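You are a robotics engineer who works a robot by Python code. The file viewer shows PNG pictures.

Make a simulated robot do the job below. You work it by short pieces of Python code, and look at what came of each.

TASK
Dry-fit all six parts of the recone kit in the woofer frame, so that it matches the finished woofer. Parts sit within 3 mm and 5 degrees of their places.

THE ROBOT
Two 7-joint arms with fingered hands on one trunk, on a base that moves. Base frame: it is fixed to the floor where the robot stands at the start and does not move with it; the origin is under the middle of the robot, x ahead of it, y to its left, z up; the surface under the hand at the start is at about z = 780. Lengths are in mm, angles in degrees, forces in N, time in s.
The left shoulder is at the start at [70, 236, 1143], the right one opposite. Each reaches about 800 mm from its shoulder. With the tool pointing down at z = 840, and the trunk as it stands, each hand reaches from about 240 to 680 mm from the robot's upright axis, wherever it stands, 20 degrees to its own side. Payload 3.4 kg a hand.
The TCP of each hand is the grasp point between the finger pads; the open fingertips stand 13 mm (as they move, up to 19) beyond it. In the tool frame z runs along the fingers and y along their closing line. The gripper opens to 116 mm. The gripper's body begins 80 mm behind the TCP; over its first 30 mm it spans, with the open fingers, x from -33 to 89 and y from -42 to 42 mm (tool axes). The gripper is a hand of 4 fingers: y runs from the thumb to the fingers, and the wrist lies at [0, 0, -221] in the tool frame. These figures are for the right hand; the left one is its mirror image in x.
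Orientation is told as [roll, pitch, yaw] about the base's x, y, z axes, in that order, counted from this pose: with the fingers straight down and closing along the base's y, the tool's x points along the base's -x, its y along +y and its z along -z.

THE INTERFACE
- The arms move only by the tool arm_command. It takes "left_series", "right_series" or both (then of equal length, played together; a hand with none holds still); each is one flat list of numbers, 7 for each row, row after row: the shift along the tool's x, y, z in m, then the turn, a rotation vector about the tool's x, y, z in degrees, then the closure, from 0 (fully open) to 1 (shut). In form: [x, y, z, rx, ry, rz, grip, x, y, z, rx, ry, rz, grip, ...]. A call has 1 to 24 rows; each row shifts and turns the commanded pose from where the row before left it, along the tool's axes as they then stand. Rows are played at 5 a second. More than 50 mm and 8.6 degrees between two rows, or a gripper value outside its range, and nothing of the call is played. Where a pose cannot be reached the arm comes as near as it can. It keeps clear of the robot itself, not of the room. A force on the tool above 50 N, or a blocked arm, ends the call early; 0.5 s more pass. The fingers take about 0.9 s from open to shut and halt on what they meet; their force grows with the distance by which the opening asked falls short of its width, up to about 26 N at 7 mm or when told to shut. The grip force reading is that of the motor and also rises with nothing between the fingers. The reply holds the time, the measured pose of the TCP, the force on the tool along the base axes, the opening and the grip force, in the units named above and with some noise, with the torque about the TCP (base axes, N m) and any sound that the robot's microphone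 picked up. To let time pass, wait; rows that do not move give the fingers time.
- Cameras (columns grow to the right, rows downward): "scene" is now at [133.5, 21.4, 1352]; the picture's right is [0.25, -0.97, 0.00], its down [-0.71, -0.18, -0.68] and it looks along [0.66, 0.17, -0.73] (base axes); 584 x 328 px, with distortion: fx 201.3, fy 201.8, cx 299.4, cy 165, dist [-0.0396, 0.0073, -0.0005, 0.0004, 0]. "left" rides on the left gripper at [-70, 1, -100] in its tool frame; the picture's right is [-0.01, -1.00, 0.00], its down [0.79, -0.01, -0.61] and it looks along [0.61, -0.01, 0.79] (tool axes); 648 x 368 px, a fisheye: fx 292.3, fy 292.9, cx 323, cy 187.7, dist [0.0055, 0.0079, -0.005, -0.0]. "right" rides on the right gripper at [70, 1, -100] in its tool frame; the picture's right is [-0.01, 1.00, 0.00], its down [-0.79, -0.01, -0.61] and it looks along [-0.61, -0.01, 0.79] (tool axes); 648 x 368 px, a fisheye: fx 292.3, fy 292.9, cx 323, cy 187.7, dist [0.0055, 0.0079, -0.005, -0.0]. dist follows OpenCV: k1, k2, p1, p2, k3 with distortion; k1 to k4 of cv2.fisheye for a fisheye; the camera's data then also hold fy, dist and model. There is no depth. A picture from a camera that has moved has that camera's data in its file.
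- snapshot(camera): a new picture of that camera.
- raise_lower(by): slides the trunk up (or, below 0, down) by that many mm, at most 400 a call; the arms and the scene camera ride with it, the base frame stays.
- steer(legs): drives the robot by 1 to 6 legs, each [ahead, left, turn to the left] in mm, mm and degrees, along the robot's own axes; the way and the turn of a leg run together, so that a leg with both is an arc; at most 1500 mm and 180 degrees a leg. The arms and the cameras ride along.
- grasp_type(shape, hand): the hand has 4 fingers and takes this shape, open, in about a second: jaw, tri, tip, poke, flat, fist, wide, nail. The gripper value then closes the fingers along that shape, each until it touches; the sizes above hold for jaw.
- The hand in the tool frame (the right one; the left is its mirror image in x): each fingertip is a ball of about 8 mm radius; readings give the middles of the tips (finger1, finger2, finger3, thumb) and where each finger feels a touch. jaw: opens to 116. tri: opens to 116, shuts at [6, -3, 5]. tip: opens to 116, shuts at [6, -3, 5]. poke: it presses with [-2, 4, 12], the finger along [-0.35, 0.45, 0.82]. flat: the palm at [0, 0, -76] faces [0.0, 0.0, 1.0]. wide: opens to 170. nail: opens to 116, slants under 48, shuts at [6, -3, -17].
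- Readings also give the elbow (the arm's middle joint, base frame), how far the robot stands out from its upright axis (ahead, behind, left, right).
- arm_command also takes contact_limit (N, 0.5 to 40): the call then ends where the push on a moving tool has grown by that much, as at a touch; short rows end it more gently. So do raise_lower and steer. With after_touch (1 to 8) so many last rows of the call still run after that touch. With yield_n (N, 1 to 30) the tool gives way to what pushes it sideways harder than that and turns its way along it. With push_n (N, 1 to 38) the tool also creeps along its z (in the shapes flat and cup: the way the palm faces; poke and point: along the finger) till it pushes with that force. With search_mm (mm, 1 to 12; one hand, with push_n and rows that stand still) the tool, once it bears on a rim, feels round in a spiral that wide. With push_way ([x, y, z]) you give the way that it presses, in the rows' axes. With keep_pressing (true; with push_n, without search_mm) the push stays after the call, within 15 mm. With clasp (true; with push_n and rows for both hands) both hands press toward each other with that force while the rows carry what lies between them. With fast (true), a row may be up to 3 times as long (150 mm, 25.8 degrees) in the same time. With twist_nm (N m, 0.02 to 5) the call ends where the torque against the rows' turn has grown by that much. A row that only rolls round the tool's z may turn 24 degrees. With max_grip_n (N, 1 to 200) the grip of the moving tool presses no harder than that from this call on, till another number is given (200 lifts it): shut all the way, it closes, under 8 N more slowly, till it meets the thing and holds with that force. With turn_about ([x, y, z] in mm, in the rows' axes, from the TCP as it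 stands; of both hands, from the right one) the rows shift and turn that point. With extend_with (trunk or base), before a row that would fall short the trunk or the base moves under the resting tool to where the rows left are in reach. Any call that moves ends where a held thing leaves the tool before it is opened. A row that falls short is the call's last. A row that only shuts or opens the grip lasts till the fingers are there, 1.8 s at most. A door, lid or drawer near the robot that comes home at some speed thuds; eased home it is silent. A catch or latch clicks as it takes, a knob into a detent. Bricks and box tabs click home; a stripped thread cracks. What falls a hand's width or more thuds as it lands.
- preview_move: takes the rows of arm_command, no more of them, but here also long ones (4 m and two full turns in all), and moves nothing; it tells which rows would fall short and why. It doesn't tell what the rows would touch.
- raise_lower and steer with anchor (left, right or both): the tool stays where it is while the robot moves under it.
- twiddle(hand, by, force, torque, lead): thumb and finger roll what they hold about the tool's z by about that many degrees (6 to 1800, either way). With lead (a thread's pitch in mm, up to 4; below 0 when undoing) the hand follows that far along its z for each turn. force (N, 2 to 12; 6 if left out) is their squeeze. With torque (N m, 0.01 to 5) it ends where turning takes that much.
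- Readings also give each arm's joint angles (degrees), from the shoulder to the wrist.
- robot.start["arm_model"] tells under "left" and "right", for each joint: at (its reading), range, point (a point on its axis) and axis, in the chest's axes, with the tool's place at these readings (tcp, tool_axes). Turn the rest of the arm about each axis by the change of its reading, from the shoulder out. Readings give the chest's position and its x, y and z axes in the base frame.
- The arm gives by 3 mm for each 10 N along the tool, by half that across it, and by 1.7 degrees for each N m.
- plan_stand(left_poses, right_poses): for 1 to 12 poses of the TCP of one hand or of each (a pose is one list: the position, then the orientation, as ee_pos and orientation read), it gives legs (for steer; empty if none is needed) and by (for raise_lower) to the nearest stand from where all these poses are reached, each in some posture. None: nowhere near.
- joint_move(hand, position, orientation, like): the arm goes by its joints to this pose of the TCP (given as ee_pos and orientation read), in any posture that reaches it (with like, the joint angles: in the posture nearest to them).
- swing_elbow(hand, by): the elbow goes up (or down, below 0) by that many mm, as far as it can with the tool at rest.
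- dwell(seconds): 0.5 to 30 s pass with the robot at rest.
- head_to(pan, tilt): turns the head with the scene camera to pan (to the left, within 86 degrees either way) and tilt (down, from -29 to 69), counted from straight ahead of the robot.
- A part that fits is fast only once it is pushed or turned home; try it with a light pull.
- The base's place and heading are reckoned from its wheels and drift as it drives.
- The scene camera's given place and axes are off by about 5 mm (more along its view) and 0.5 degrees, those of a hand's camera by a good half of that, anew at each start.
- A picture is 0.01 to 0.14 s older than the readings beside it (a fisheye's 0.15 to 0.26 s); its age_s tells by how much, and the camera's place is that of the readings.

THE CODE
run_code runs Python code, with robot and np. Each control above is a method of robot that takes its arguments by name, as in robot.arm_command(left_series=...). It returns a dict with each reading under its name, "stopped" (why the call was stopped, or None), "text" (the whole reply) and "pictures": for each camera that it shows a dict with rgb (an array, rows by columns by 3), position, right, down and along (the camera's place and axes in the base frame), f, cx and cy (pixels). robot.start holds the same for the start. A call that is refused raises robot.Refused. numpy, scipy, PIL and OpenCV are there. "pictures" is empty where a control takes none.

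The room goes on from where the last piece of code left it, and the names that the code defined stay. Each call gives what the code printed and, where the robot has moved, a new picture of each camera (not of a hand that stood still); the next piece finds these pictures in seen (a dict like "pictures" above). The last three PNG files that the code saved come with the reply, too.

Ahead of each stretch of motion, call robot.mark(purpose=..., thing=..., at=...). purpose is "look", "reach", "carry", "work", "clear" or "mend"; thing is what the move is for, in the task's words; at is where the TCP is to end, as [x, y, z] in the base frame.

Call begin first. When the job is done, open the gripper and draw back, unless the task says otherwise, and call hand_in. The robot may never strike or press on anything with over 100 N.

Request:
begin()

```text
The code runs in /workdir/runs/start0.
time: 0.0
left_ee_pos: [464.1, 357.6, 1102.8]
left_orientation: [-0.1, 0.1, 0.0]
left_wrist_force: [-0.3, -0.8, 0.8]
left_wrist_torque: [-0.01, 0.01, 0.01]
left_width: 116.1
left_grasp_force: 0.0
left_shape: jaw
left_fingertips: [[-19.4, 65.8, 5.6], [19.5, 65.8, 5.0], [18.8, -66.1, 4.5], [-19.4, -66.3, 4.9]]
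left_joint angles: [-20.5, 133.0, 25.4, 90.8, -50.4, 88.0, -72.3]
left_elbow: [161.6, 426.2, 1317.1]
right_ee_pos: [552.3, -132.6, 1122.0]
right_orientation: [0.0, 0.0, -0.1]
right_wrist_force: [-0.5, 0.4, -0.3]
right_wrist_torque: [-0.01, 0.04, 0.01]
right_width: 116.0
right_grasp_force: 0.1
right_shape: jaw
right_fingertips: [[19.5, 66.6, 5.2], [-19.3, 65.5, 4.1], [-19.5, -66.5, 5.6], [19.1, -65.6, 4.4]]
right_joint angles: [103.5, 18.8, -72.3, 59.3, -90.0, 115.3, 132.5]
right_elbow: [328.3, -299.9, 1216.7]
trunk travel left (down, up): [-650.0, 290.0]
robot x, y, heading: [-0.6, 1.1, 0.1]
stands out: [604.0, 263.0, 503.0, 372.0]
chest position: [2.9, 2.1, 1143.6]
chest axes: [[1.0, 0.0, -0.003], [0.0, 1.0, -0.0008], [0.003, 0.0008, 1.0]]
head pan, tilt: [14.3, 47.0]
at 0 s; pictures: scene, right, left
```

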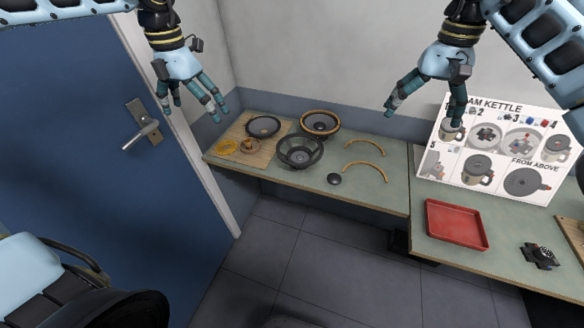

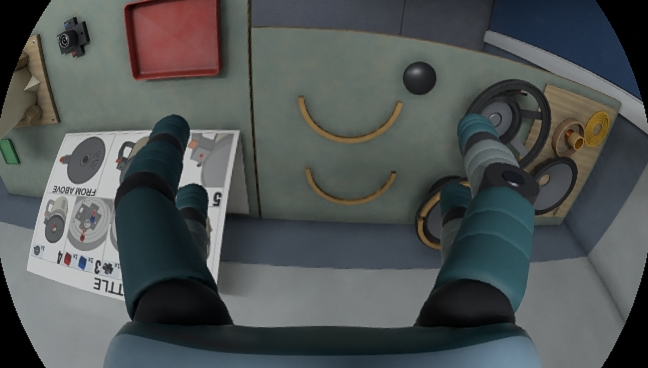

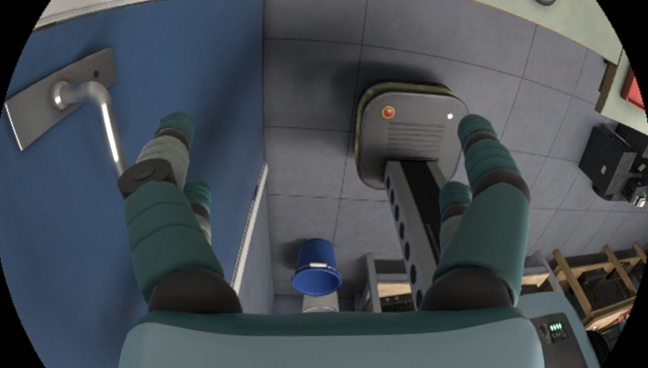

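```python
import cv2, os, json
from PIL import Image
S=robot.start
print(S.keys())
for k,v in S['pictures'].items():
    print(k,{a:(b if a!='rgb' else b.shape) for a,b in v.items()})
print(json.dumps(S['arm_model'],default=str))
def crop(p,box,s,name):
    im=p['rgb'] if isinstance(p,dict) else p
    x0,y0,x1,y1=box
    c=im[y0:y1,x0:x1]
    c=cv2.resize(c,None,fx=s,fy=s,interpolation=cv2.INTER_CUBIC)
    Image.fromarray(c).save(name)
crop(S['pictures']['scene'],(190,90,410,210),6,'a.png')
crop(S['pictures']['right'],(280,40,640,270),4,'b.png')
print(os.getcwd())
```

```text
dict_keys(['stopped', 'text', 'time', 'left_ee_pos', 'left_orientation', 'left_wrist_force', 'left_wrist_torque', 'left_width', 'left_grasp_force', 'left_shape', 'left_fingertips', 'left_joint angles', 'left_elbow', 'right_ee_pos', 'right_orientation', 'right_wrist_force', 'right_wrist_torque', 'right_width', 'right_grasp_force', 'right_shape', 'right_fingertips', 'right_joint angles', 'right_elbow', 'trunk travel left (down, up)', 'robot x, y, heading', 'stands out', 'chest position', 'chest axes', 'head pan, tilt', 'pictures', 'arm_model'])
scene {'position': array([ 133.5,   21.4, 1352. ]), 'right': array([ 0.2473, -0.9689,  0.    ]), 'down': array([-0.7112, -0.1815, -0.6792]), 'along': array([ 0.6581,  0.1679, -0.734 ]), 'f': 201.3, 'cx': 299.4, 'cy': 165.0, 'fy': 201.8, 'dist': array([-0.0396,  0.0073, -0.0005,  0.0004,  0.    ]), 'model': 'radial', 'age_s': 0.03, 'rgb': (328, 584, 3)}
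right {'position': array([ 483.2, -131.3, 1221. ]), 'right': array([ 0.0115,  0.9999, -0.0017]), 'down': array([ 0.7951, -0.0081,  0.6064]), 'along': array([ 0.6064, -0.0083, -0.7951]), 'f': 292.3, 'cx': 323.0, 'cy': 187.7, 'fy': 292.9, 'dist': array([ 0.0055,  0.0079, -0.005 , -0.    ]), 'model': 'fisheye', 'age_s': 0.193, 'rgb': (368, 648, 3)}
left {'position': array([ 532.8,  356.8, 1203.4]), 'right': array([ 9.4e-03, -1.0e+00,  3.0e-04]), 'down': array([-0.7948, -0.0073,  0.6069]), 'along': array([-0.6068, -0.0058, -0.7949]), 'f': 292.3, 'cx': 323.0, 'cy': 187.7, 'fy': 292.9, 'dist': array([ 0.0055,  0.0079, -0.005 , -0.    ]), 'model': 'fisheye', 'age_s': 0.235, 'rgb': (368, 648, 3)}
{"left": {"at": [-20.54, 133.0, 25.43, 90.83, -50.38, 88.03, -72.32], "range": [[-66.0, 170.0], [-23.0, 147.0], [-147.0, 147.0], [2.0, 144.0], [-164.0, 164.0], [-115.0, 115.0], [-172.0, 172.0]], "point": [[66.6, 168.3, 0.4], [66.6, 235.2, 0.5], [86.1, 295.1, 53.0], [158.9, 426.6, 174.9], [258.6, 418.0, 190.4], [455.2, 355.4, 184.3], [455.5, 355.5, 129.3]], "axis": [[0.0, -1.0, -0.0008], [0.9375, 0.0003, -0.3481], [-0.2374, -0.7308, -0.64], [0.1727, 0.6166, -0.7681], [-0.9524, 0.3034, 0.0294], [0.3036, 0.9528, 0.0028], [-0.0056, -0.0012, 1.0]], "slides": [false, false, false, false, false, false, false], "tcp": [456.4, 355.7, -37.1], "tool_axes": [[-1.0, -0.0001, -0.0056], [-0.0001, 1.0, 0.0012], [0.0056, 0.0012, -1.0]]}, "right": {"at": [103.55, 18.85, -72.3, 59.32, -89.95, 115.27, 132.54], "range": [[-66.0, 170.0], [-23.0, 147.0], [-147.0, 147.0], [2.0, 144.0], [-164.0, 164.0], [-115.0, 115.0], [-172.0, 172.0]], "point": [[66.6, -170.1, 0.2], [66.6, -237.0, 0.1], [142.0, -263.5, 18.5], [324.6, -299.6, 72.0], [408.4, -261.5, 114.0], [545.5, -135.5, 203.1], [545.9, -135.5, 148.1]], "axis":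 [[0.0, -1.0, -0.0008], [0.2371, 0.0008, -0.9715], [0.9194, -0.3232, 0.2241], [-0.3213, -0.2884, 0.902], [0.6643, 0.6102, 0.4317], [-0.6751, 0.7377, -0.0037], [0.0065, 0.0009, -1.0]], "slides": [false, false, false, false, false, false, false], "tcp": [547.0, -135.4, -18.3], "tool_axes": [[-1.0, 0.0013, -0.0065], [0.0013, 1.0, 0.0009], [0.0065, 0.0009, -1.0]]}}
/workdir/runs/start0
at 0 s; pictures: a.png, b.png
```

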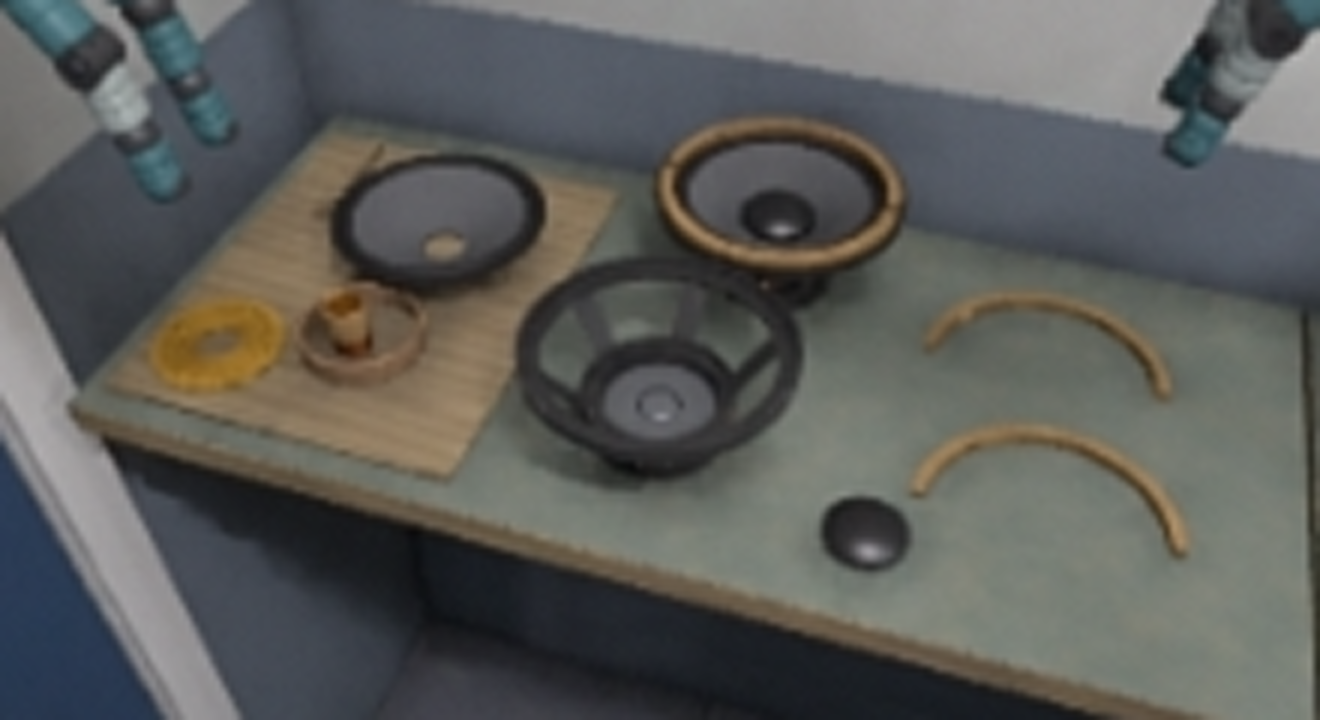

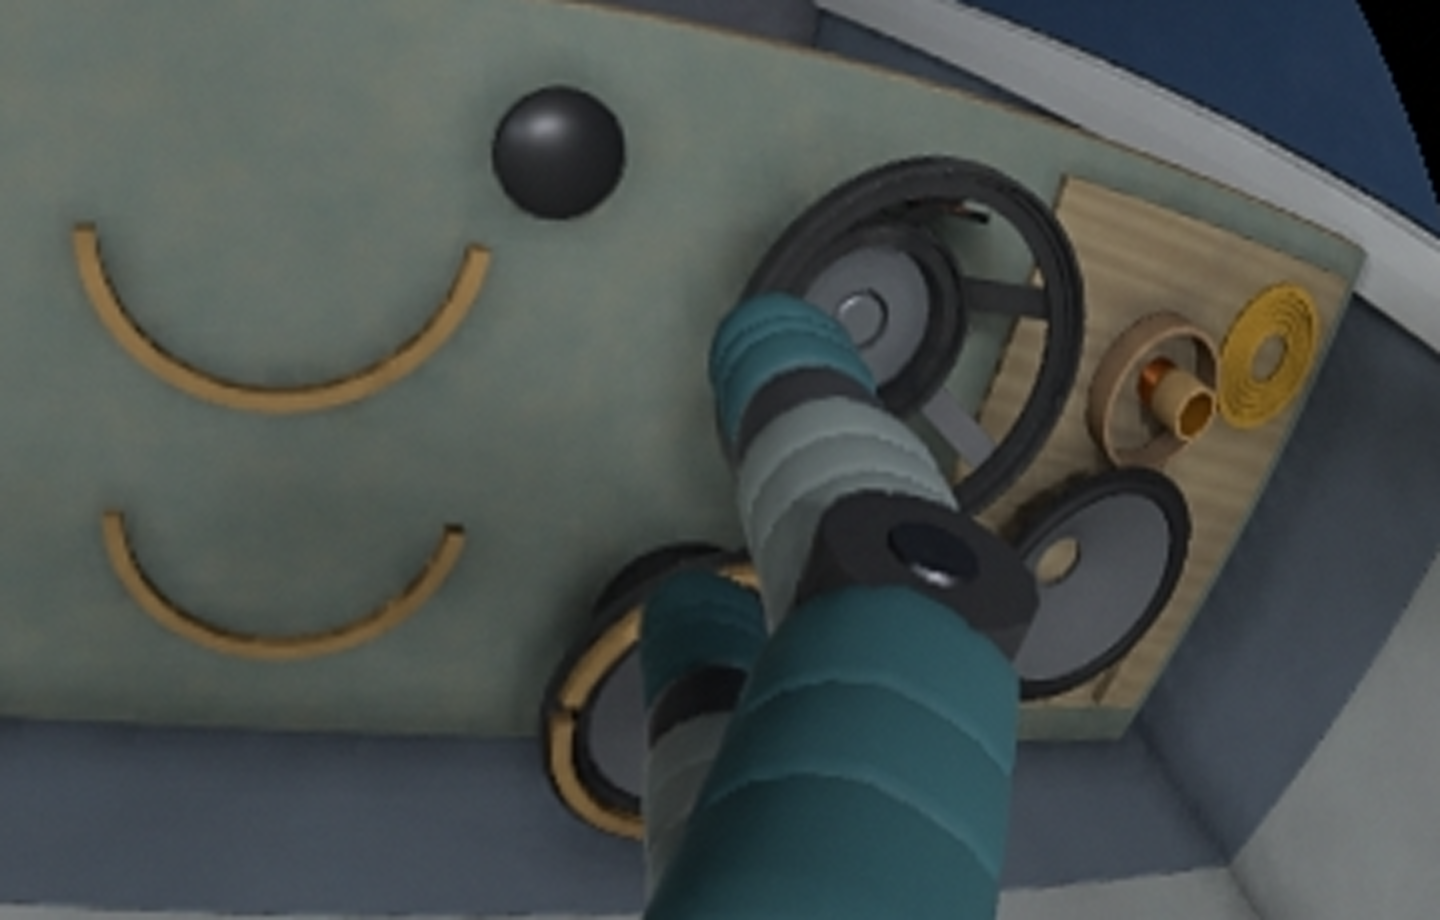

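```python
from scipy.spatial.transform import Rotation as Rot
from scipy.optimize import least_squares
np.set_printoptions(precision=1,suppress=True,linewidth=160)
def KD(p):
    return np.array([[p['f'],0,p['cx']],[0,p.get('fy',p['f']),p['cy']],[0,0,1.]]),np.array(p['dist'],float)
def camR(p):
    R=np.array([p['right'],p['down'],p['along']],float).T
    u,s,vt=np.linalg.svd(R); return u@vt
def ray(p,uv):
    uv=np.array(uv,float).reshape(-1,1,2);K,D=KD(p)
    if p['model']=='fisheye':
        xy=(uv.reshape(-1,2)-[K[0,2],K[1,2]])/[K[0,0],K[1,1]]
        td=np.linalg.norm(xy,axis=1); th=td.copy()
        for i in range(15):
            f=th*(1+D[0]*th**2+D[1]*th**4+D[2]*th**6+D[3]*th**8)-td
            th-=f/(1+3*D[0]*th**2+5*D[1]*th**4+7*D[2]*th**6)
        d=np.c_[xy/np.maximum(td,1e-9)[:,None]*np.sin(th)[:,None],np.cos(th)]
    else:
        n=cv2.undistortPointsIter(uv,K,D,None,None,(cv2.TERM_CRITERIA_COUNT,50,0)).reshape(-1,2)
        d=np.c_[n,np.ones(len(n))]
    d=d@camR(p).T
    return d/np.linalg.norm(d,axis=1)[:,None]
def proj(p,X):
    X=np.array(X,float).reshape(-1,3);K,D=KD(p)
    c=(X-p['position'])@camR(p)
    if p['model']=='fisheye':
        r=np.linalg.norm(c[:,:2],axis=1); th=np.arctan2(r,c[:,2])
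        td=th*(1+D[0]*th**2+D[1]*th**4+D[2]*th**6+D[3]*th**8)
        xy=c[:,:2]/np.maximum(r,1e-9)[:,None]*td[:,None]
        return xy*[K[0,0],K[1,1]]+[K[0,2],K[1,2]]
    return cv2.projectPoints(c,np.zeros(3),np.zeros(3),K,D)[0].reshape(-1,2)
def onz(p,uv,z):
    d=ray(p,uv);o=np.array(p['position'],float)
    return o+d*((z-o[2])/d[:,2])[:,None]
def tri(*obs):
    A=np.zeros((3,3));b=np.zeros(3);L=[]
    for p,uv in obs:
        d=ray(p,uv)[0];M=np.eye(3)-np.outer(d,d);A+=M;b+=M@p['position'];L.append((M,p['position']))
    X=np.linalg.solve(A,b)
    return X,np.array([np.linalg.norm(M@(X-o)) for M,o in L])
P0=S['pictures'];sc=P0['scene'];rc=P0['right']
def A(u,v):return (190+(u+.5)/6-.5,90+(v+.5)/6-.5)
def B(u,v):return (280+(u+.5)/4-.5,40+(v+.5)/4-.5)
for n,a,b in [('cap',(865,533),(558,152)),('g1L',(918,492),(480,250)),('g1R',(1182,552),(84,229)),('g2L',(930,348),(455,530)),('g2R',(1166,394),(112,514)),
 ('pole',(660,403),(862,316)),('spider',(217,343),(1270,355)),('coiltop',(345,305),(1196,413)),('conehole',(442,245),(1058,560)),('matFR',(452,476),(1067,177)),('tabFL',(72,408),(1363,252)),('tabBL',(335,120),(1120,738))]:
    print(n,*tri((sc,A(*a)),(rc,B(*b))))
crop(sc,(0,0,584,328),3,'a.png')
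crop(P0['left'],(0,0,648,368),2,'b.png')
crop(P0['right'],(0,0,648,368),2,'c.png')
```

```text
cap [600.   13.8 794.5] [0.8 0.8]
g1L [642.7 -13.  792.1] [0.3 0.3]
g1R [ 634.5 -168.8  792.4] [0.9 0.9]
g2L [777.8  -7.4 790.4] [0.4 0.4]
g2R [ 761.8 -161.9  799.5] [0.1 0.1]
pole [650.5 151.9 819.2] [1.5 1.5]
spider [652.9 466.2 796.3] [2.3 2.3]
coiltop [676.8 374.7 830. ] [1.9 1.9]
conehole [793.  355.8 795.6] [2.6 2.6]
matFR [581.8 267.2 793.5] [1.5 1.5]
tabFL [583.1 540.6 784.1] [1.4 1.4]
tabBL [951.1 519.  783.7] [0.9 0.9]
at 0 s; pictures: a.png, b.png, c.png
```

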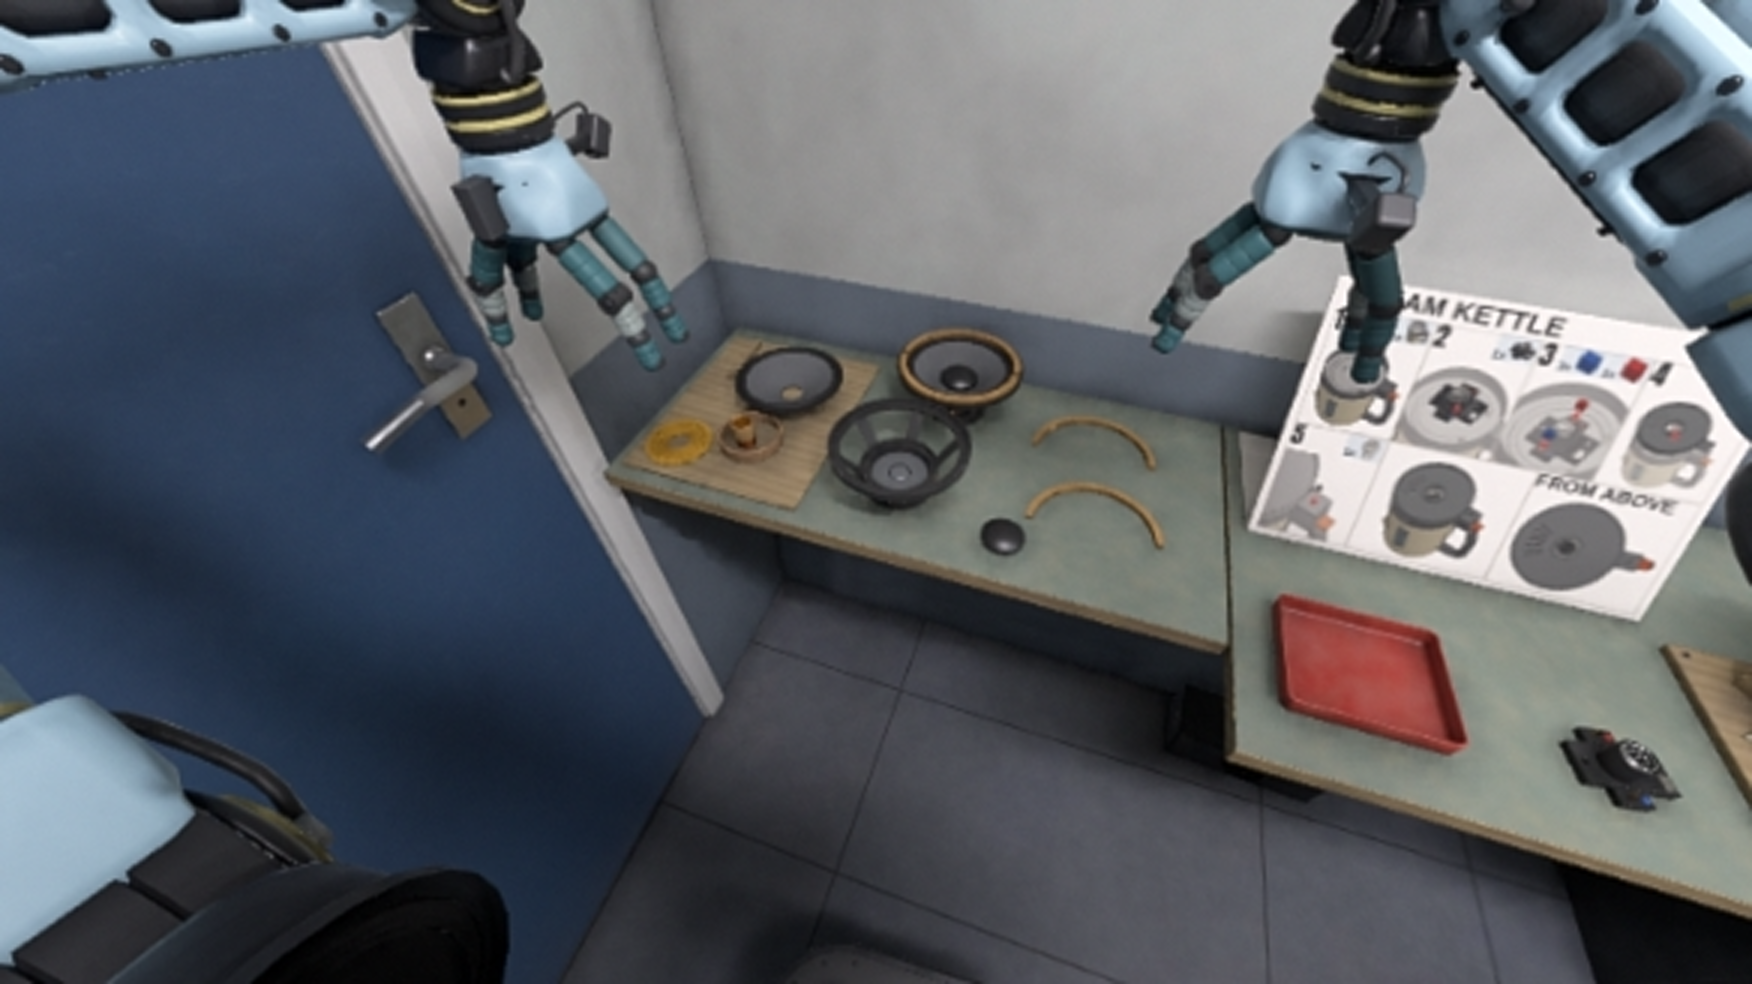

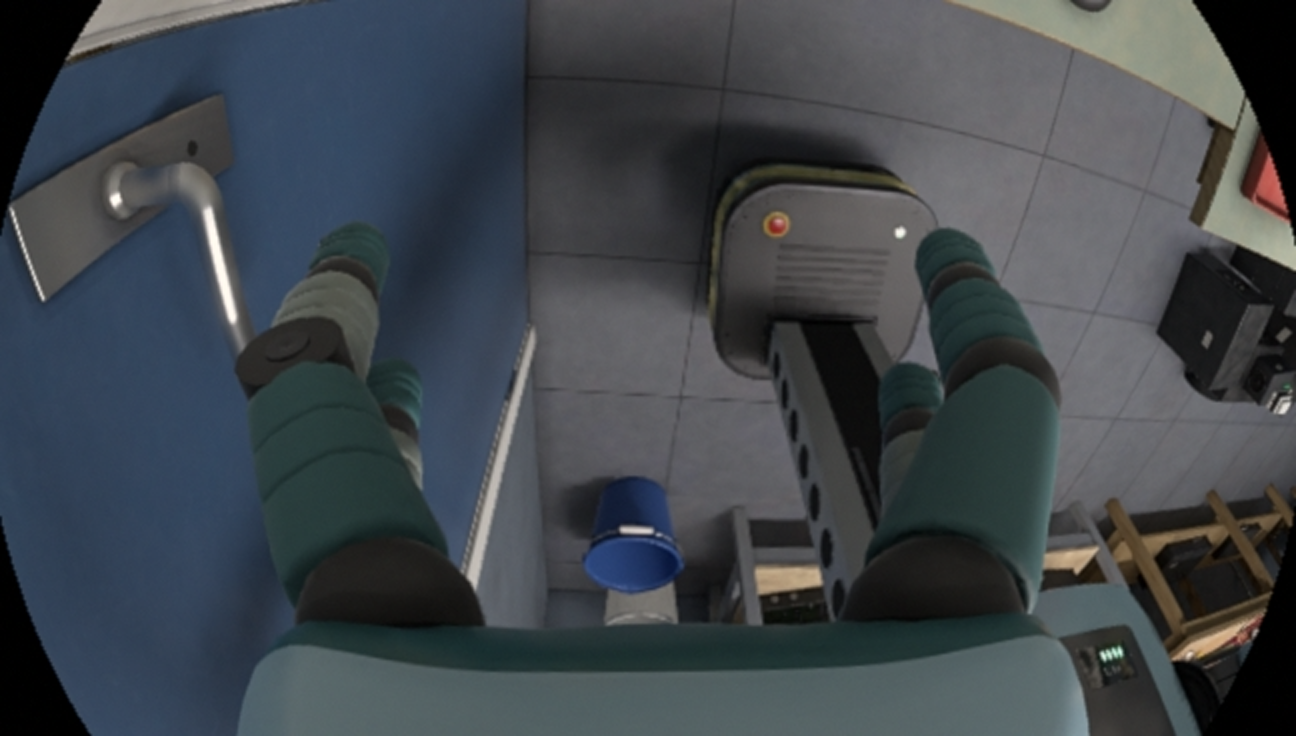

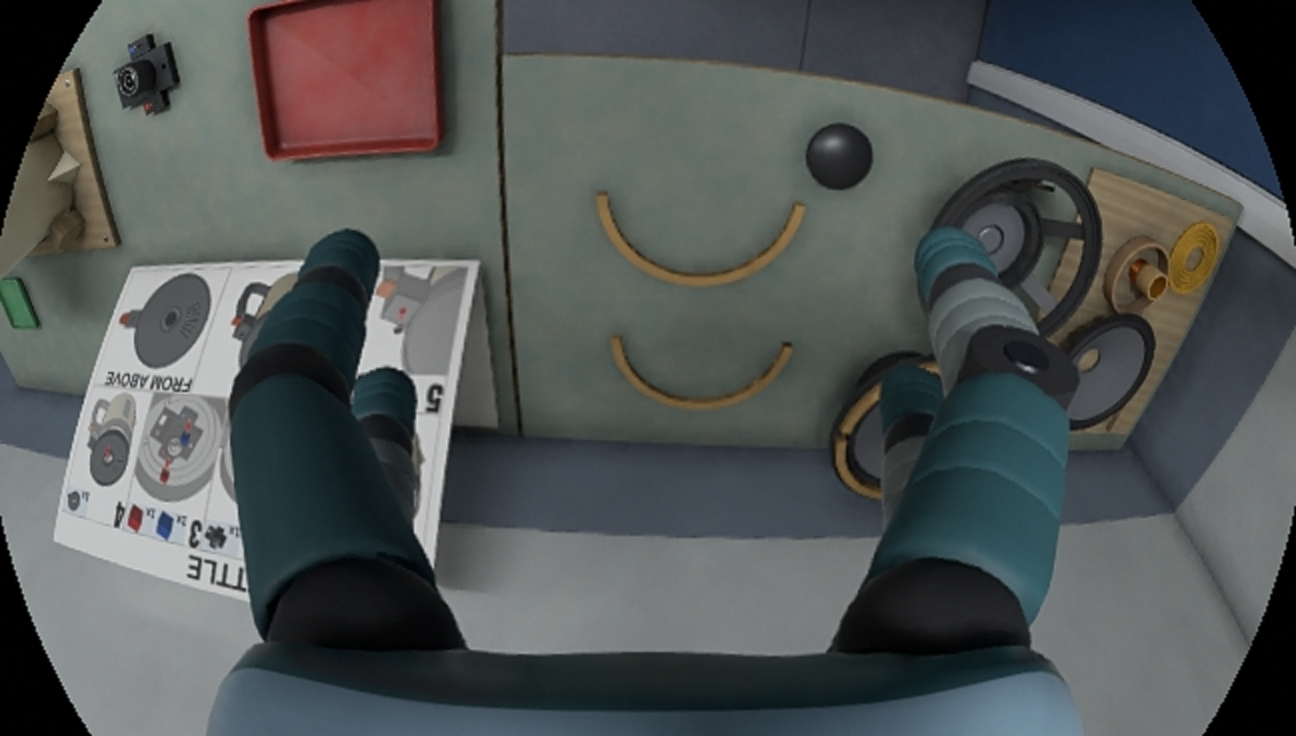

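```python
lc=P0['left']
def S3(u,v):return ((u+.5)/3-.5,(v+.5)/3-.5)
def H2(u,v):return ((u+.5)/2-.5,(v+.5)/2-.5)
print('handle root',*tri((sc,S3(432,358)),(lc,H2(118,190))))
print('handle bend',*tri((sc,S3(468,368)),(lc,H2(197,183))))
print('keyhole',*tri((sc,S3(462,402)),(lc,H2(192,148))))
print('floor door',onz(lc,[H2(527,10),H2(527,300)],0),onz(sc,[S3(708,716),S3(565,975),S3(722,700),S3(783,580)],0))
print('black thing',onz(sc,[S3(1165,750),S3(1310,800),S3(1175,690)],0))
print('table edges',onz(sc,[S3(607,470),S3(1225,642),S3(1232,752),S3(1750,905),S3(1225,428),S3(738,330)],782))
print('base',onz(lc,[H2(820,166),H2(712,270),H2(938,240)],200))
print('poster',*tri((sc,S3(1250,528)),(rc,H2(480,261))),*tri((sc,S3(1640,618)),(rc,H2(132,267))))
def circ(c,r,z,n=120):
    t=np.linspace(0,2*np.pi,n,endpoint=False);return np.c_[c[0]+r*np.cos(t),c[1]+r*np.sin(t),np.full(n,z)]
def fitcirc(obs,x0,fix=None):
    # obs: list of (pic,[uv]); horizontal circle x,y,z,r
    fix=fix or {}
    def full(x):
        x=x.copy()
        for k,v in fix.items():x[k]=v
        return x
    def res(x):
        x=full(x);o=[]
        for p,uv in obs:
            C=proj(p,circ(x[:2],x[3],x[2],720))
            for q in uv:
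                d=np.linalg.norm(C-q,axis=1);i=d.argmin();t=C[(i+1)%720]-C[i-1];t/=np.linalg.norm(t)
                o.append(t[0]*(q[1]-C[i,1])-t[1]*(q[0]-C[i,0]))
        return np.array(o)
    r=least_squares(res,np.array(x0,float),diff_step=None,x_scale=1)
    return full(r.x),np.sqrt(np.mean(r.fun**2))
AA=lambda L:[A(*q) for q in L];BB=lambda L:[B(*q) for q in L]
print('frame rim',fitcirc([(sc,AA([(517,352),(660,257),(802,350),(560,285),(770,290),(560,425),(760,425)])),(rc,BB([(940,157),(1083,300),(1040,195),(820,205),(750,290),(1040,450)]))],[650,152,860,85]))
print('cone rim',fitcirc([(sc,AA([(331,225),(455,153),(546,210),(420,288),(370,175),(510,262)])),(rc,BB([(1140,467),(1190,530),(1150,625),(1040,697),(1070,490)]))],[793,356,830,80]))
print('finished',fitcirc([(sc,AA([(660,185),(780,118),(903,200),(790,268),(690,140),(870,145)])),(rc,BB([(550,730),(580,655),(570,800),(640,838),(740,562)]))],[830,130,870,85]))
print('spider',fitcirc([(sc,AA([(150,355),(235,299),(285,335),(200,389)])),(rc,BB([(1290,283),(1319,320),(1250,428),(1220,390)]))],[653,466,795,42]))
print('ring',fitcirc([(sc,AA([(300,335),(370,283),(427,322),(355,372)])),(rc,BB([(1170,314),(1218,370),(1145,467),(1102,410)]))],[677,375,805,42]))
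print('cap',fitcirc([(sc,AA([(821,533),(910,535),(866,570)])),(rc,BB([(492,152),(625,152),(558,85),(558,219)]))],[600,14,790,25]))
```

```text
handle root [ 490.8  577.6 1024. ] [0.7 0.7]
handle bend [ 485.6  529.8 1023.5] [1.5 1.5]
keyhole [490.7 575.7 971. ] [0.6 0.6]
floor door [[ 504.8  588.5    0. ]
 [-160.   636.7    0. ]] [[570.7 586.7   0. ]
 [ 64.1 623.3   0. ]
 [614.4 572.1   0. ]
 [968.1 559.3   0. ]]
black thing [[ 748.8 -430.2    0. ]
 [ 711.9 -729.1    0. ]
 [ 900.8 -458.4    0. ]]
table edges [[ 593.   546.5  782. ]
 [ 525.7 -235.7  782. ]
 [ 405.8 -230.6  782. ]
 [ 375.3 -634.1  782. ]
 [ 891.5 -273.5  782. ]
 [ 954.7  519.9  782. ]]
base [[ 243.1   42.1  200. ]
 [  23.6  225.8  200. ]
 [ 114.4 -232.1  200. ]]
poster [ 686.6 -273.7  795.7] [2.1 2.1] [ 660.  -689.2  790.2] [1.8 1.8]
frame rim (array([652.8, 151.9, 863.5,  87.1]), np.float64(0.4862247415481624))
cone rim (array([790.7, 354.6, 823.1,  77.9]), np.float64(0.4686054418525821))
finished (array([817.2, 109.6, 873.1,  84.4]), np.float64(0.5663722068009395))
spider (array([652.6, 465.3, 797. ,  44.8]), np.float64(0.43894100605971487))
ring (array([676.1, 363.7, 810.4,  44.1]), np.float64(0.7980055619814284))
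cap (array([600. ,  13.8, 794.3,  27. ]), np.float64(0.1257730937165771))
at 0 s; pictures: none, as the robot has not moved
```

```python
robot.mark(purpose="reach",thing="voice coil of the recone kit",at=[660,394,1103])
r=robot.steer(legs=[[245,-42,8]])
print(r['text'])
```

```text
time: 2.8
left_ee_pos: [647.6, 391.6, 1103.8]
left_orientation: [-0.1, 0.0, 7.7]
left_wrist_force: [-0.5, -0.6, 0.3]
left_wrist_torque: [0.02, 0.03, 0.0]
left_width: 116.1
left_grasp_force: 0.0
left_shape: jaw
left_fingertips: [[-19.4, 65.8, 5.6], [19.5, 65.8, 5.0], [18.8, -66.1, 4.5], [-19.4, -66.3, 4.9]]
left_joint angles: [-20.6, 133.1, 25.5, 90.7, -50.3, 88.1, -72.4]
left_elbow: [341.7, 421.6, 1318.9]
right_ee_pos: [804.2, -84.1, 1122.1]
right_orientation: [-0.2, 0.0, 7.8]
right_wrist_force: [-1.1, -0.6, 0.0]
right_wrist_torque: [0.02, -0.02, 0.01]
right_width: 116.0
right_grasp_force: 0.0
right_shape: jaw
right_fingertips: [[19.5, 66.6, 5.2], [-19.3, 65.5, 4.1], [-19.5, -66.5, 5.6], [19.1, -65.6, 4.4]]
right_joint angles: [103.5, 18.8, -72.3, 59.3, -90.0, 115.3, 132.5]
right_elbow: [602.4, -277.8, 1215.7]
trunk travel left (down, up): [-650.0, 290.0]
robot x, y, heading: [237.2, -22.9, 7.6]
stands out: [603.0, 263.0, 502.0, 372.0]
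chest position: [239.5, -24.9, 1143.2]
chest axes: [[0.9909, 0.1346, -0.0024], [-0.1346, 0.9909, -0.0008], [0.0023, 0.0011, 1.0]]
head pan, tilt: [14.3, 47.0]
at 3 s; pictures: scene, right, left
```

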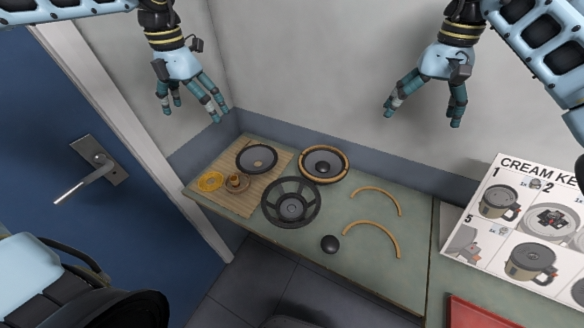

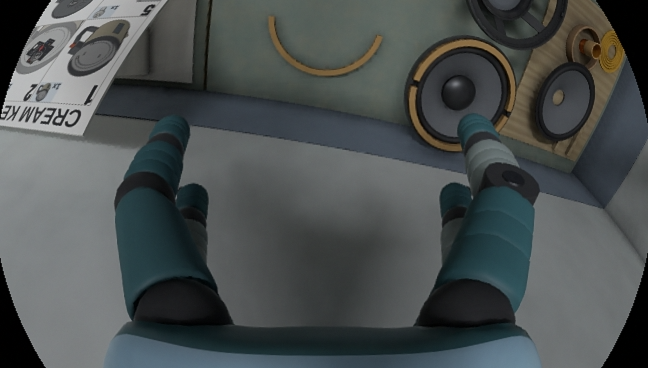

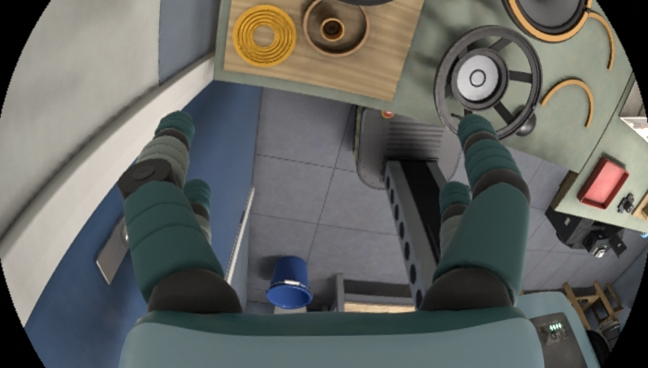

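```python
def snap(cam,n=4):
    L=[robot.snapshot(camera=cam)['pictures'][cam] for i in range(n)]
    p=dict(L[-1]);p['rgb']=np.clip(np.mean([q['rgb'].astype(float) for q in L],0)+.5,0,255).astype(np.uint8)
    for k in['position','right','down','along']:p[k]=np.mean([q[k] for q in L],0)
    return p
P1={c:snap(c,6) for c in['scene','left','right']}
for c in P1:print(c,P1[c]['position'],P1[c]['along']*100)
def gam(im,g=0.7):return (255*(im/255.)**g).astype(np.uint8)
crop(gam(P1['scene']['rgb']),(180,120,420,270),6,'a.png')
crop(gam(P1['left']['rgb']),(220,0,630,150),4,'b.png')
crop(gam(P1['right']['rgb']),(390,0,640,170),6,'c.png')
```

```text
scene [ 366.2   13.8 1352.1] [ 63.   25.5 -73.4]
left [ 717.8  399.9 1203. ] [-60.1  -8.8 -79.4]
right [ 732.8  -91.4 1221.2] [ 60.2   7.3 -79.5]
at 3 s; pictures: a.png, b.png, c.png
```

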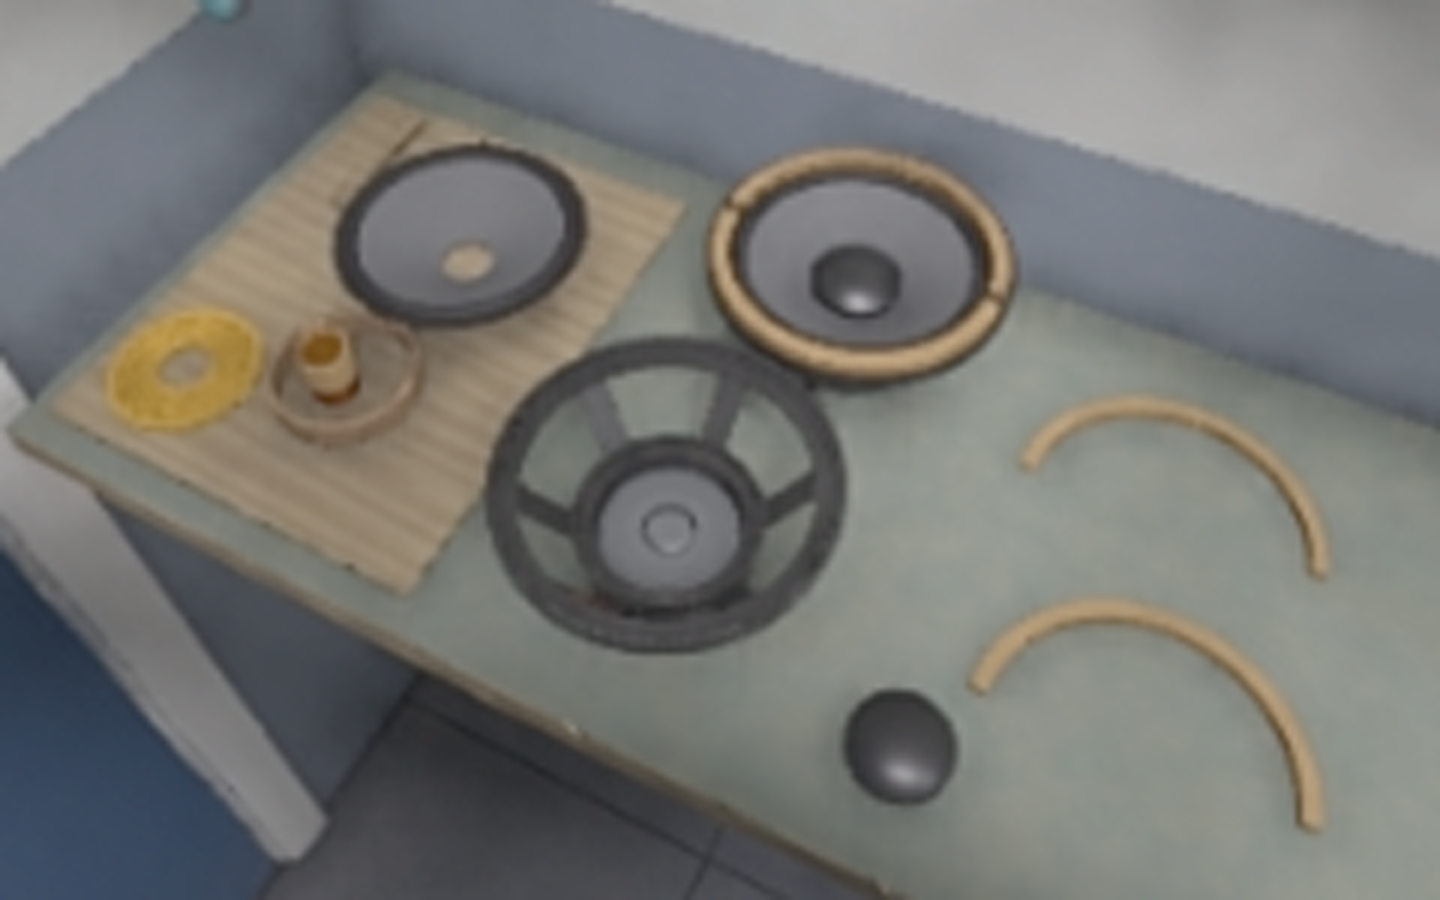

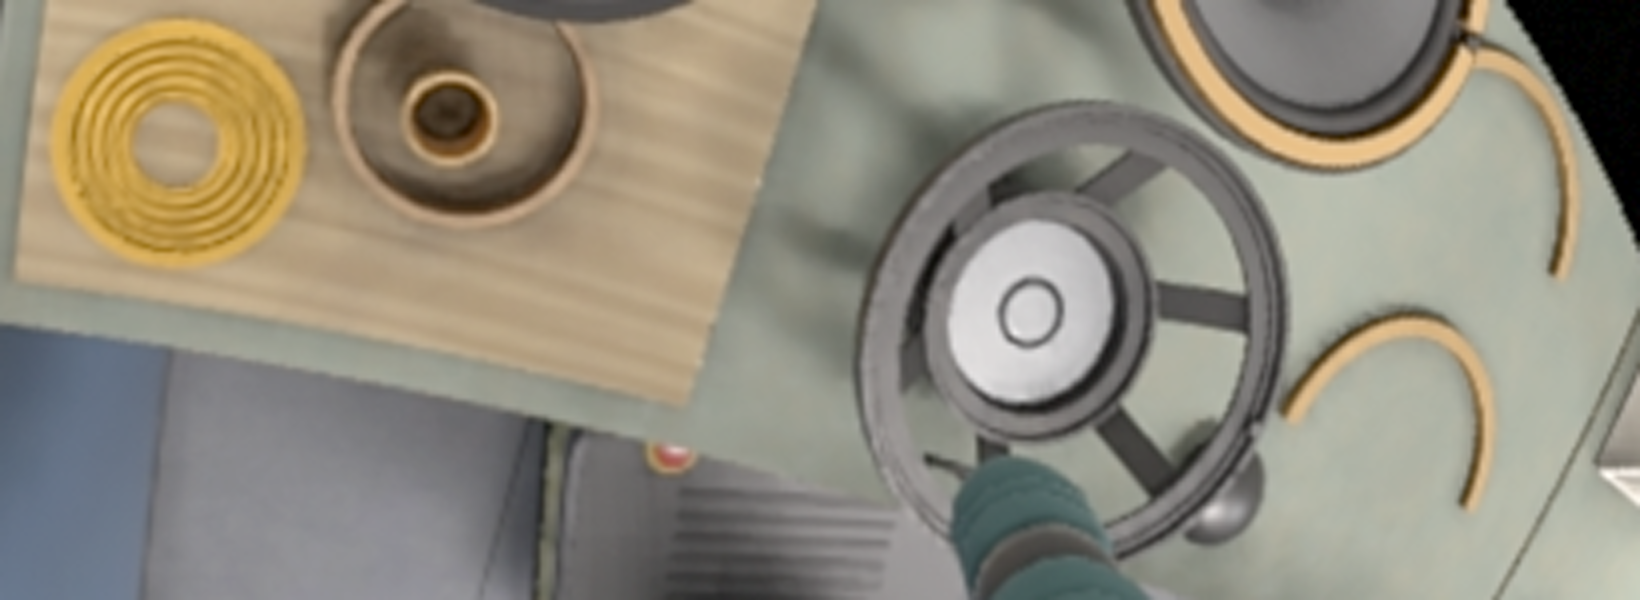

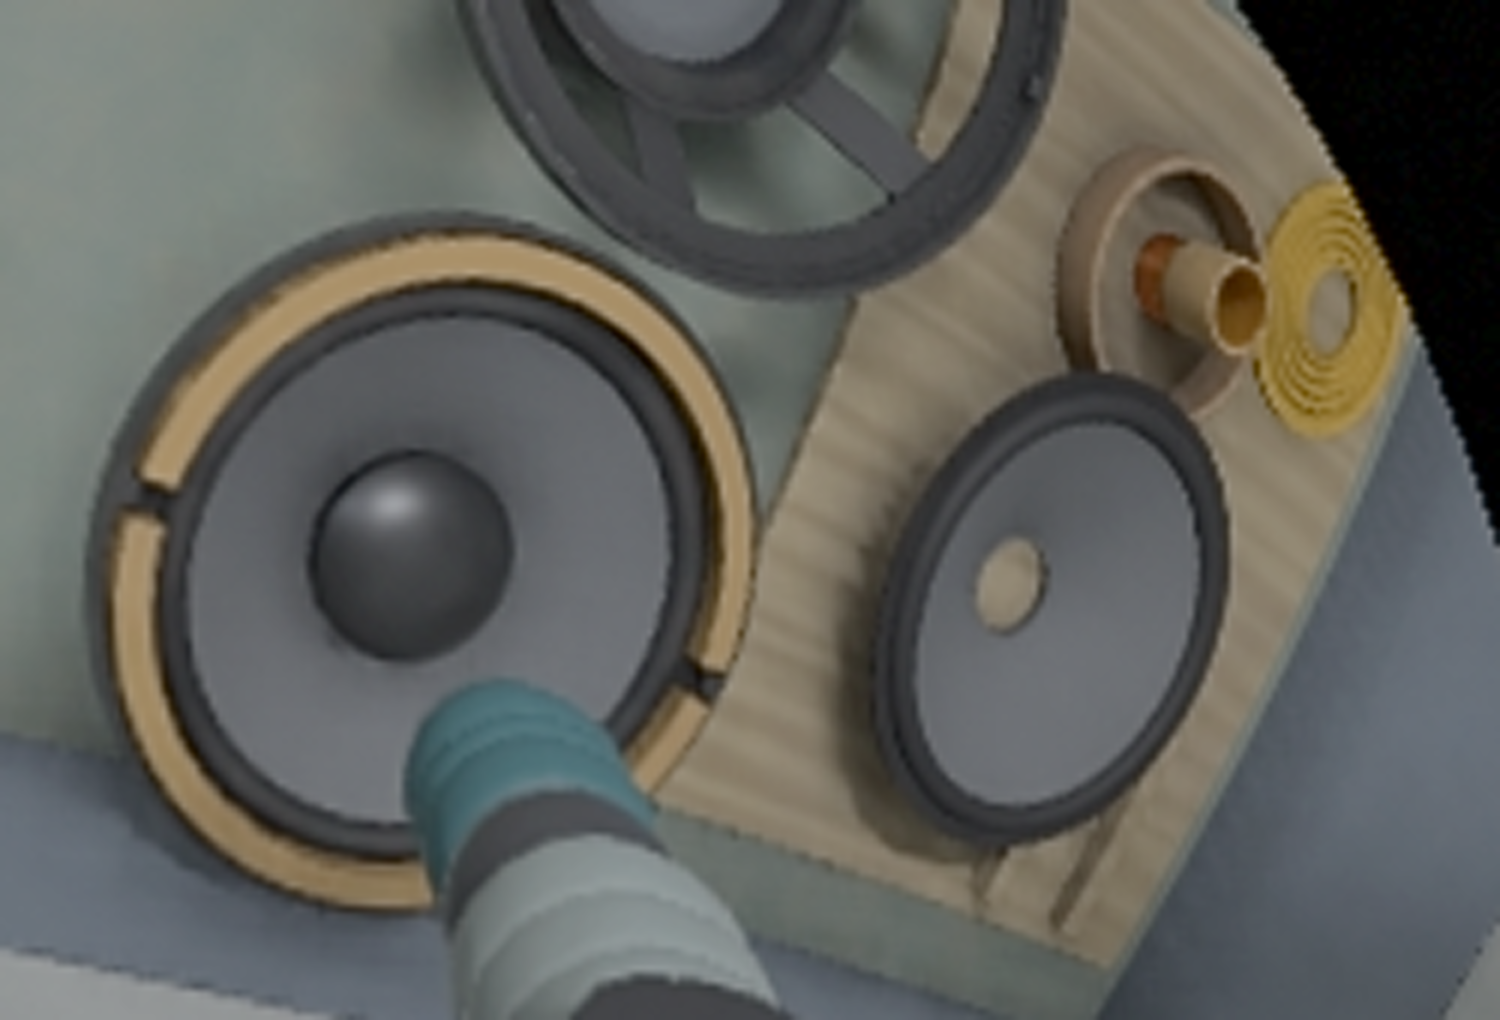

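```python
from scipy.ndimage import map_coordinates, gaussian_filter
def mk(x0,y0,s):return lambda L:[(x0+(u+.5)/s-.5,y0+(v+.5)/s-.5) for u,v in L]
fs=mk(180,120,6);fl=mk(220,0,4);fr=mk(390,0,6)
s1,l1,r1=P1['scene'],P1['left'],P1['right']
print('frame rim',fitcirc([(s1,fs([(486,495),(670,337),(846,490),(665,654),(540,385),(795,380),(530,595),(800,600)])),(l1,fl([(860,370),(1100,100),(1283,330),(950,170),(1230,170),(900,490)])),(r1,fr([(800,298),(1065,30),(960,240),(560,170)]))],[652,152,860,85]))
print('landing',fitcirc([(s1,fs([(575,520),(670,436),(762,520)])),(l1,fl([(925,330),(1050,193),(1153,300),(1020,438)]))],[652,152,830,45]))
print('gap',fitcirc([(s1,fs([(643,528),(697,528),(670,504),(670,553)])),(l1,fl([(1000,315),(1061,311),(1032,280),(1029,346)]))],[652,152,815,14]))
print('cone rim',fitcirc([(s1,fs([(334,255),(480,143),(587,215),(440,326)])),(r1,fr([(1110,371),(1229,550),(1000,842),(873,670)]))],[793,356,830,80]))
print('cone hole',fitcirc([(s1,fs([(443,265),(492,260),(470,243),(465,283)])),(r1,fr([(977,595),(1043,575),(1020,537),(1000,633)]))],[793,356,800,15]))
print('spider',fitcirc([(s1,fs([(105,385),(205,308),(265,352),(160,432)])),(l1,fl([(52,145),(305,145),(180,18),(175,268)])),(r1,fr([(1335,182),(1318,438),(1255,340)]))],[653,466,795,42]))
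print('spider hole',fitcirc([(s1,fs([(160,374),(207,365),(188,351),(180,388)])),(l1,fl([(134,145),(219,145),(177,104),(177,188)])),(r1,fr([(1309,320),(1353,305),(1337,268),(1325,355)]))],[653,466,795,15]))
print('coil top',fitcirc([(s1,fs([(299,352),(347,347),(325,330),(320,369)])),(l1,fl([(403,118),(497,118),(450,70),(450,166)])),(r1,fr([(1211,310),(1268,300),(1245,257),(1235,356)]))],[677,375,830,14]))
print('ring',fitcirc([(s1,fs([(270,385),(423,362),(335,432)])),(l1,fl([(333,100),(600,100),(465,227)])),(r1,fr([(1170,155),(1082,290),(1235,200)]))],[677,375,805,42]))
print('fin gasket outer',fitcirc([(s1,fs([(712,250),(860,150),(1012,265),(870,376)])),(r1,fr([(460,233),(112,600),(752,540),(400,905),(200,385)]))],[817,110,875,84]))
print('fin gasket inner',fitcirc([(s1,fs([(733,250),(990,265),(868,352)])),(r1,fr([(455,280),(158,600),(722,540),(400,865)]))],[817,110,875,74]))
print('fin cap',fitcirc([(s1,fs([(810,280),(902,282),(857,318)])),(r1,fr([(312,565),(513,550),(410,450),(400,661)]))],[817,110,845,27]))
print('fin pins',tri((s1,fs([(730,207)])),(r1,fr([(705,685)]))),tri((s1,fs([(997,295)])),(r1,fr([(150,497)]))))
print('pins',onz(l1,fl([(1255,430)]),866),onz(r1,fr([(1033,90)]),866))
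```

```text
frame rim (array([654.5, 159.6, 857.3,  85.9]), np.float64(0.8691383264471266))
landing (array([655.8, 159.9, 820.6,  48. ]), np.float64(0.4569362982044509))
gap (array([655.1, 159.6, 810.2,  13.3]), np.float64(0.4323758328973273))
cone rim (array([790. , 353.8, 824.5,  77.7]), np.float64(0.6489908232114422))
cone hole (array([791.2, 357. , 793.8,  15.9]), np.float64(0.4274533665048323))
spider (array([653.5, 472. , 791.4,  45.1]), np.float64(0.5779304812359259))
spider hole (array([653. , 472.3, 790.6,  14.9]), np.float64(0.46930147236593994))
coil top (array([676.8, 381.9, 823.9,  15. ]), np.float64(0.5902075833248831))
ring (array([681.9, 376.2, 800.6,  44. ]), np.float64(0.6209081220422012))
fin gasket outer (array([826.5, 115.1, 865.8,  82.8]), np.float64(0.6216273696134902))
fin gasket inner (array([825. , 113.7, 868. ,  71.9]), np.float64(0.3439543734161307))
fin cap (array([826.5, 115. , 841.1,  27. ]), np.float64(0.16954684013599827))
fin pins (array([833.8, 195.5, 864.4]), array([1.4, 1.4])) (array([819.7,  35.9, 870.2]), array([1.4, 1.4]))
pins [[650.1  84.  866. ]] [[660.8 232.5 866. ]]
at 3 s; pictures: none, as the robot has not moved
```

```python
R0=np.diag([-1.,1,-1])
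def Rof(rpy):return Rot.from_euler('xyz',rpy,degrees=True).as_matrix()@R0
def rpyof(R):return Rot.from_matrix(R@R0).as_euler('xyz',degrees=True)
last=r
CMD={}
def sync(h,rr=None):
    rr=rr or last
    CMD[h]=dict(p=np.array(rr[h+'_ee_pos'],float),R=Rof(rr[h+'_orientation']),g=CMD.get(h,{}).get('g',0.))
sync('left');sync('right')
def show(rr,hands=('left',)):
    print('t',rr['time'],'stopped:',rr['stopped'])
    for l in rr['text'].split('\n'):
        if any(l.startswith(h+'_') for h in hands) or not(l.startswith(('left_','right_','time','trunk','robot x','chest','head pan','stands'))):print('  ',l)
def rows_to(h,poses):
    p,R=CMD[h]['p'].copy(),CMD[h]['R'].copy();out=[]
    for q,Q,g in poses:
        d=R.T@(q-p)/1000;rv=Rot.from_matrix(R.T@Q).as_rotvec(degrees=True)
        out+=[*map(float,d),*map(float,rv),float(np.clip(g,0,1))];p,R=q,Q
    return out
def path(h,wps,vmax=38,wmax=7.5,n=None,rnd=30):
    # wps: list of (pos,rpy or None,grip or None); corners are rounded, speed eases in and out
    P=[CMD[h]['p']];Rs=[CMD[h]['R']];G=[CMD[h]['g']]
    for p,o,g in wps:
        P.append(P[-1] if p is None else np.array(p,float));Rs.append(Rs[-1] if o is None else Rof(o));G.append(G[-1] if g is None else g)
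    dense=[];M=200
    for i in range(len(P)-1):
        rv=Rot.from_matrix(Rs[i].T@Rs[i+1]).as_rotvec()
        L=max(np.linalg.norm(P[i+1]-P[i]),np.degrees(np.linalg.norm(rv))*vmax/wmax,1)
        m=int(np.ceil(L))
        for k in range(m):
            t=k/m;dense.append((P[i]+(P[i+1]-P[i])*t,Rs[i]@Rot.from_rotvec(rv*t).as_matrix(),G[i]+(G[i+1]-G[i])*t))
    dense.append((P[-1],Rs[-1],G[-1]))
    X=np.array([d[0] for d in dense]);N=len(X);Y=X.copy()
    if len(wps)>1:
        for i in range(N):
            w=min(rnd,i,N-1-i);Y[i]=X[i-w:i+w+1].mean(0)
    if n is None:n=max(2,int(np.ceil((N-1)/vmax))+2)
    ra=min(2.,n/2);tt=np.arange(n)+.5;v=np.minimum(1,np.minimum(tt,n-tt)/ra);s=np.cumsum(v)/v.sum()
    out=[]
    for a in s*(N-1):
        i=min(int(a),N-2);f=a-i
        Q=dense[i][1]@Rot.from_rotvec(Rot.from_matrix(dense[i][1].T@dense[i+1][1]).as_rotvec()*f).as_matrix()
        out.append((Y[i]*(1-f)+Y[i+1]*f,Q,dense[i][2]*(1-f)+dense[i+1][2]*f))
    return out
def play(d,quiet=False,**kw):
    global last
    n=max(len(v) for v in d.values())
    d={h:v+[v[-1]]*(n-len(v)) for h,v in d.items()}
    for i in range(0,n,24):
        a={h+'_series':rows_to(h,v[i:i+24]) for h,v in d.items()}
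        last=robot.arm_command(**a,**kw)
        for h,v in d.items():
            q=v[i:i+24][-1];CMD[h]=dict(p=q[0].copy(),R=q[1].copy(),g=q[2])
        if last['stopped']:break
    if not quiet:show(last,tuple(d))
    for h in d:print(h,'measured-commanded',np.array(last[h+'_ee_pos'])-CMD[h]['p'])
    return last
def prev(h,poses):
    print(robot.preview_move(**{h+'_series':rows_to(h,poses)})['text'])
robot.mark(purpose="reach",thing="voice coil",at=[677,382,880])
last=robot.grasp_type(shape='tri',hand='left');show(last)
pl=path('left',[([677,382,890],[0,0,0],0.35)])
prev('left',pl)
```

```text
t 3.6 stopped: None
   left_ee_pos: [649.0, 391.5, 1103.3]
   left_orientation: [-0.1, 0.1, 7.7]
   left_wrist_force: [-0.7, 0.1, 0.7]
   left_wrist_torque: [-0.02, 0.0, -0.03]
   left_width: 116.1
   left_grasp_force: 0.1
   left_shape: tri
   left_fingertips: [[-19.4, 65.8, 5.6], [19.5, 65.8, 5.0], [18.8, -66.1, 4.5], [-19.4, -66.3, 4.9]]
   left_joint angles: [-20.7, 133.1, 25.5, 90.7, -50.3, 88.1, -72.4]
   left_elbow: [341.7, 421.6, 1318.9]
every row is in reach
left fingertips at the last pose, as now bent (base frame): [[696.0, 447.0, 885.0], [658.0, 447.0, 885.0], [658.0, 315.0, 885.0], [696.0, 315.0, 885.0]]
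at 4 s; pictures: scene
```

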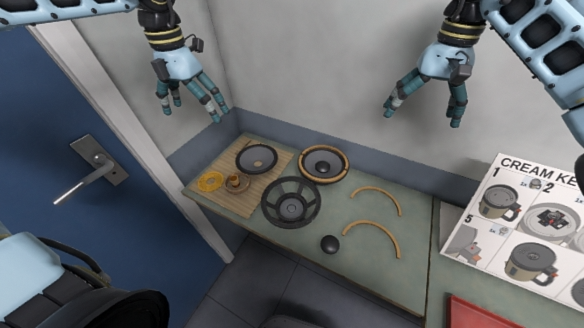

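```python
pl=path('left',[([677,382,880],[0,0,0],0.45)])
play({'left':pl})
P2=snap('left',5)
crop(P2,(0,0,648,368),2,'a.png')
```

```text
t 6.7 stopped: None
   left_ee_pos: [675.6, 380.7, 880.1]
   left_orientation: [0.2, 0.1, 0.3]
   left_wrist_force: [0.4, -0.1, 0.5]
   left_wrist_torque: [-0.01, 0.01, -0.02]
   left_width: 62.9
   left_grasp_force: 0.1
   left_shape: tri
   left_fingertips: [[-19.7, 39.9, 4.9], [19.6, 40.3, 5.6], [19.3, -39.7, 4.8], [-19.9, -39.4, 4.4]]
   left_joint angles: [-48.1, 134.2, 22.8, 95.5, -60.7, 57.0, -73.6]
   left_elbow: [413.6, 426.5, 1257.1]
   left joints allow a turn about the tool's z of: [100.0, -250.0]
left measured-commanded [-1.4 -1.3  0.1]
at 7 s; pictures: scene, left, a.png
```

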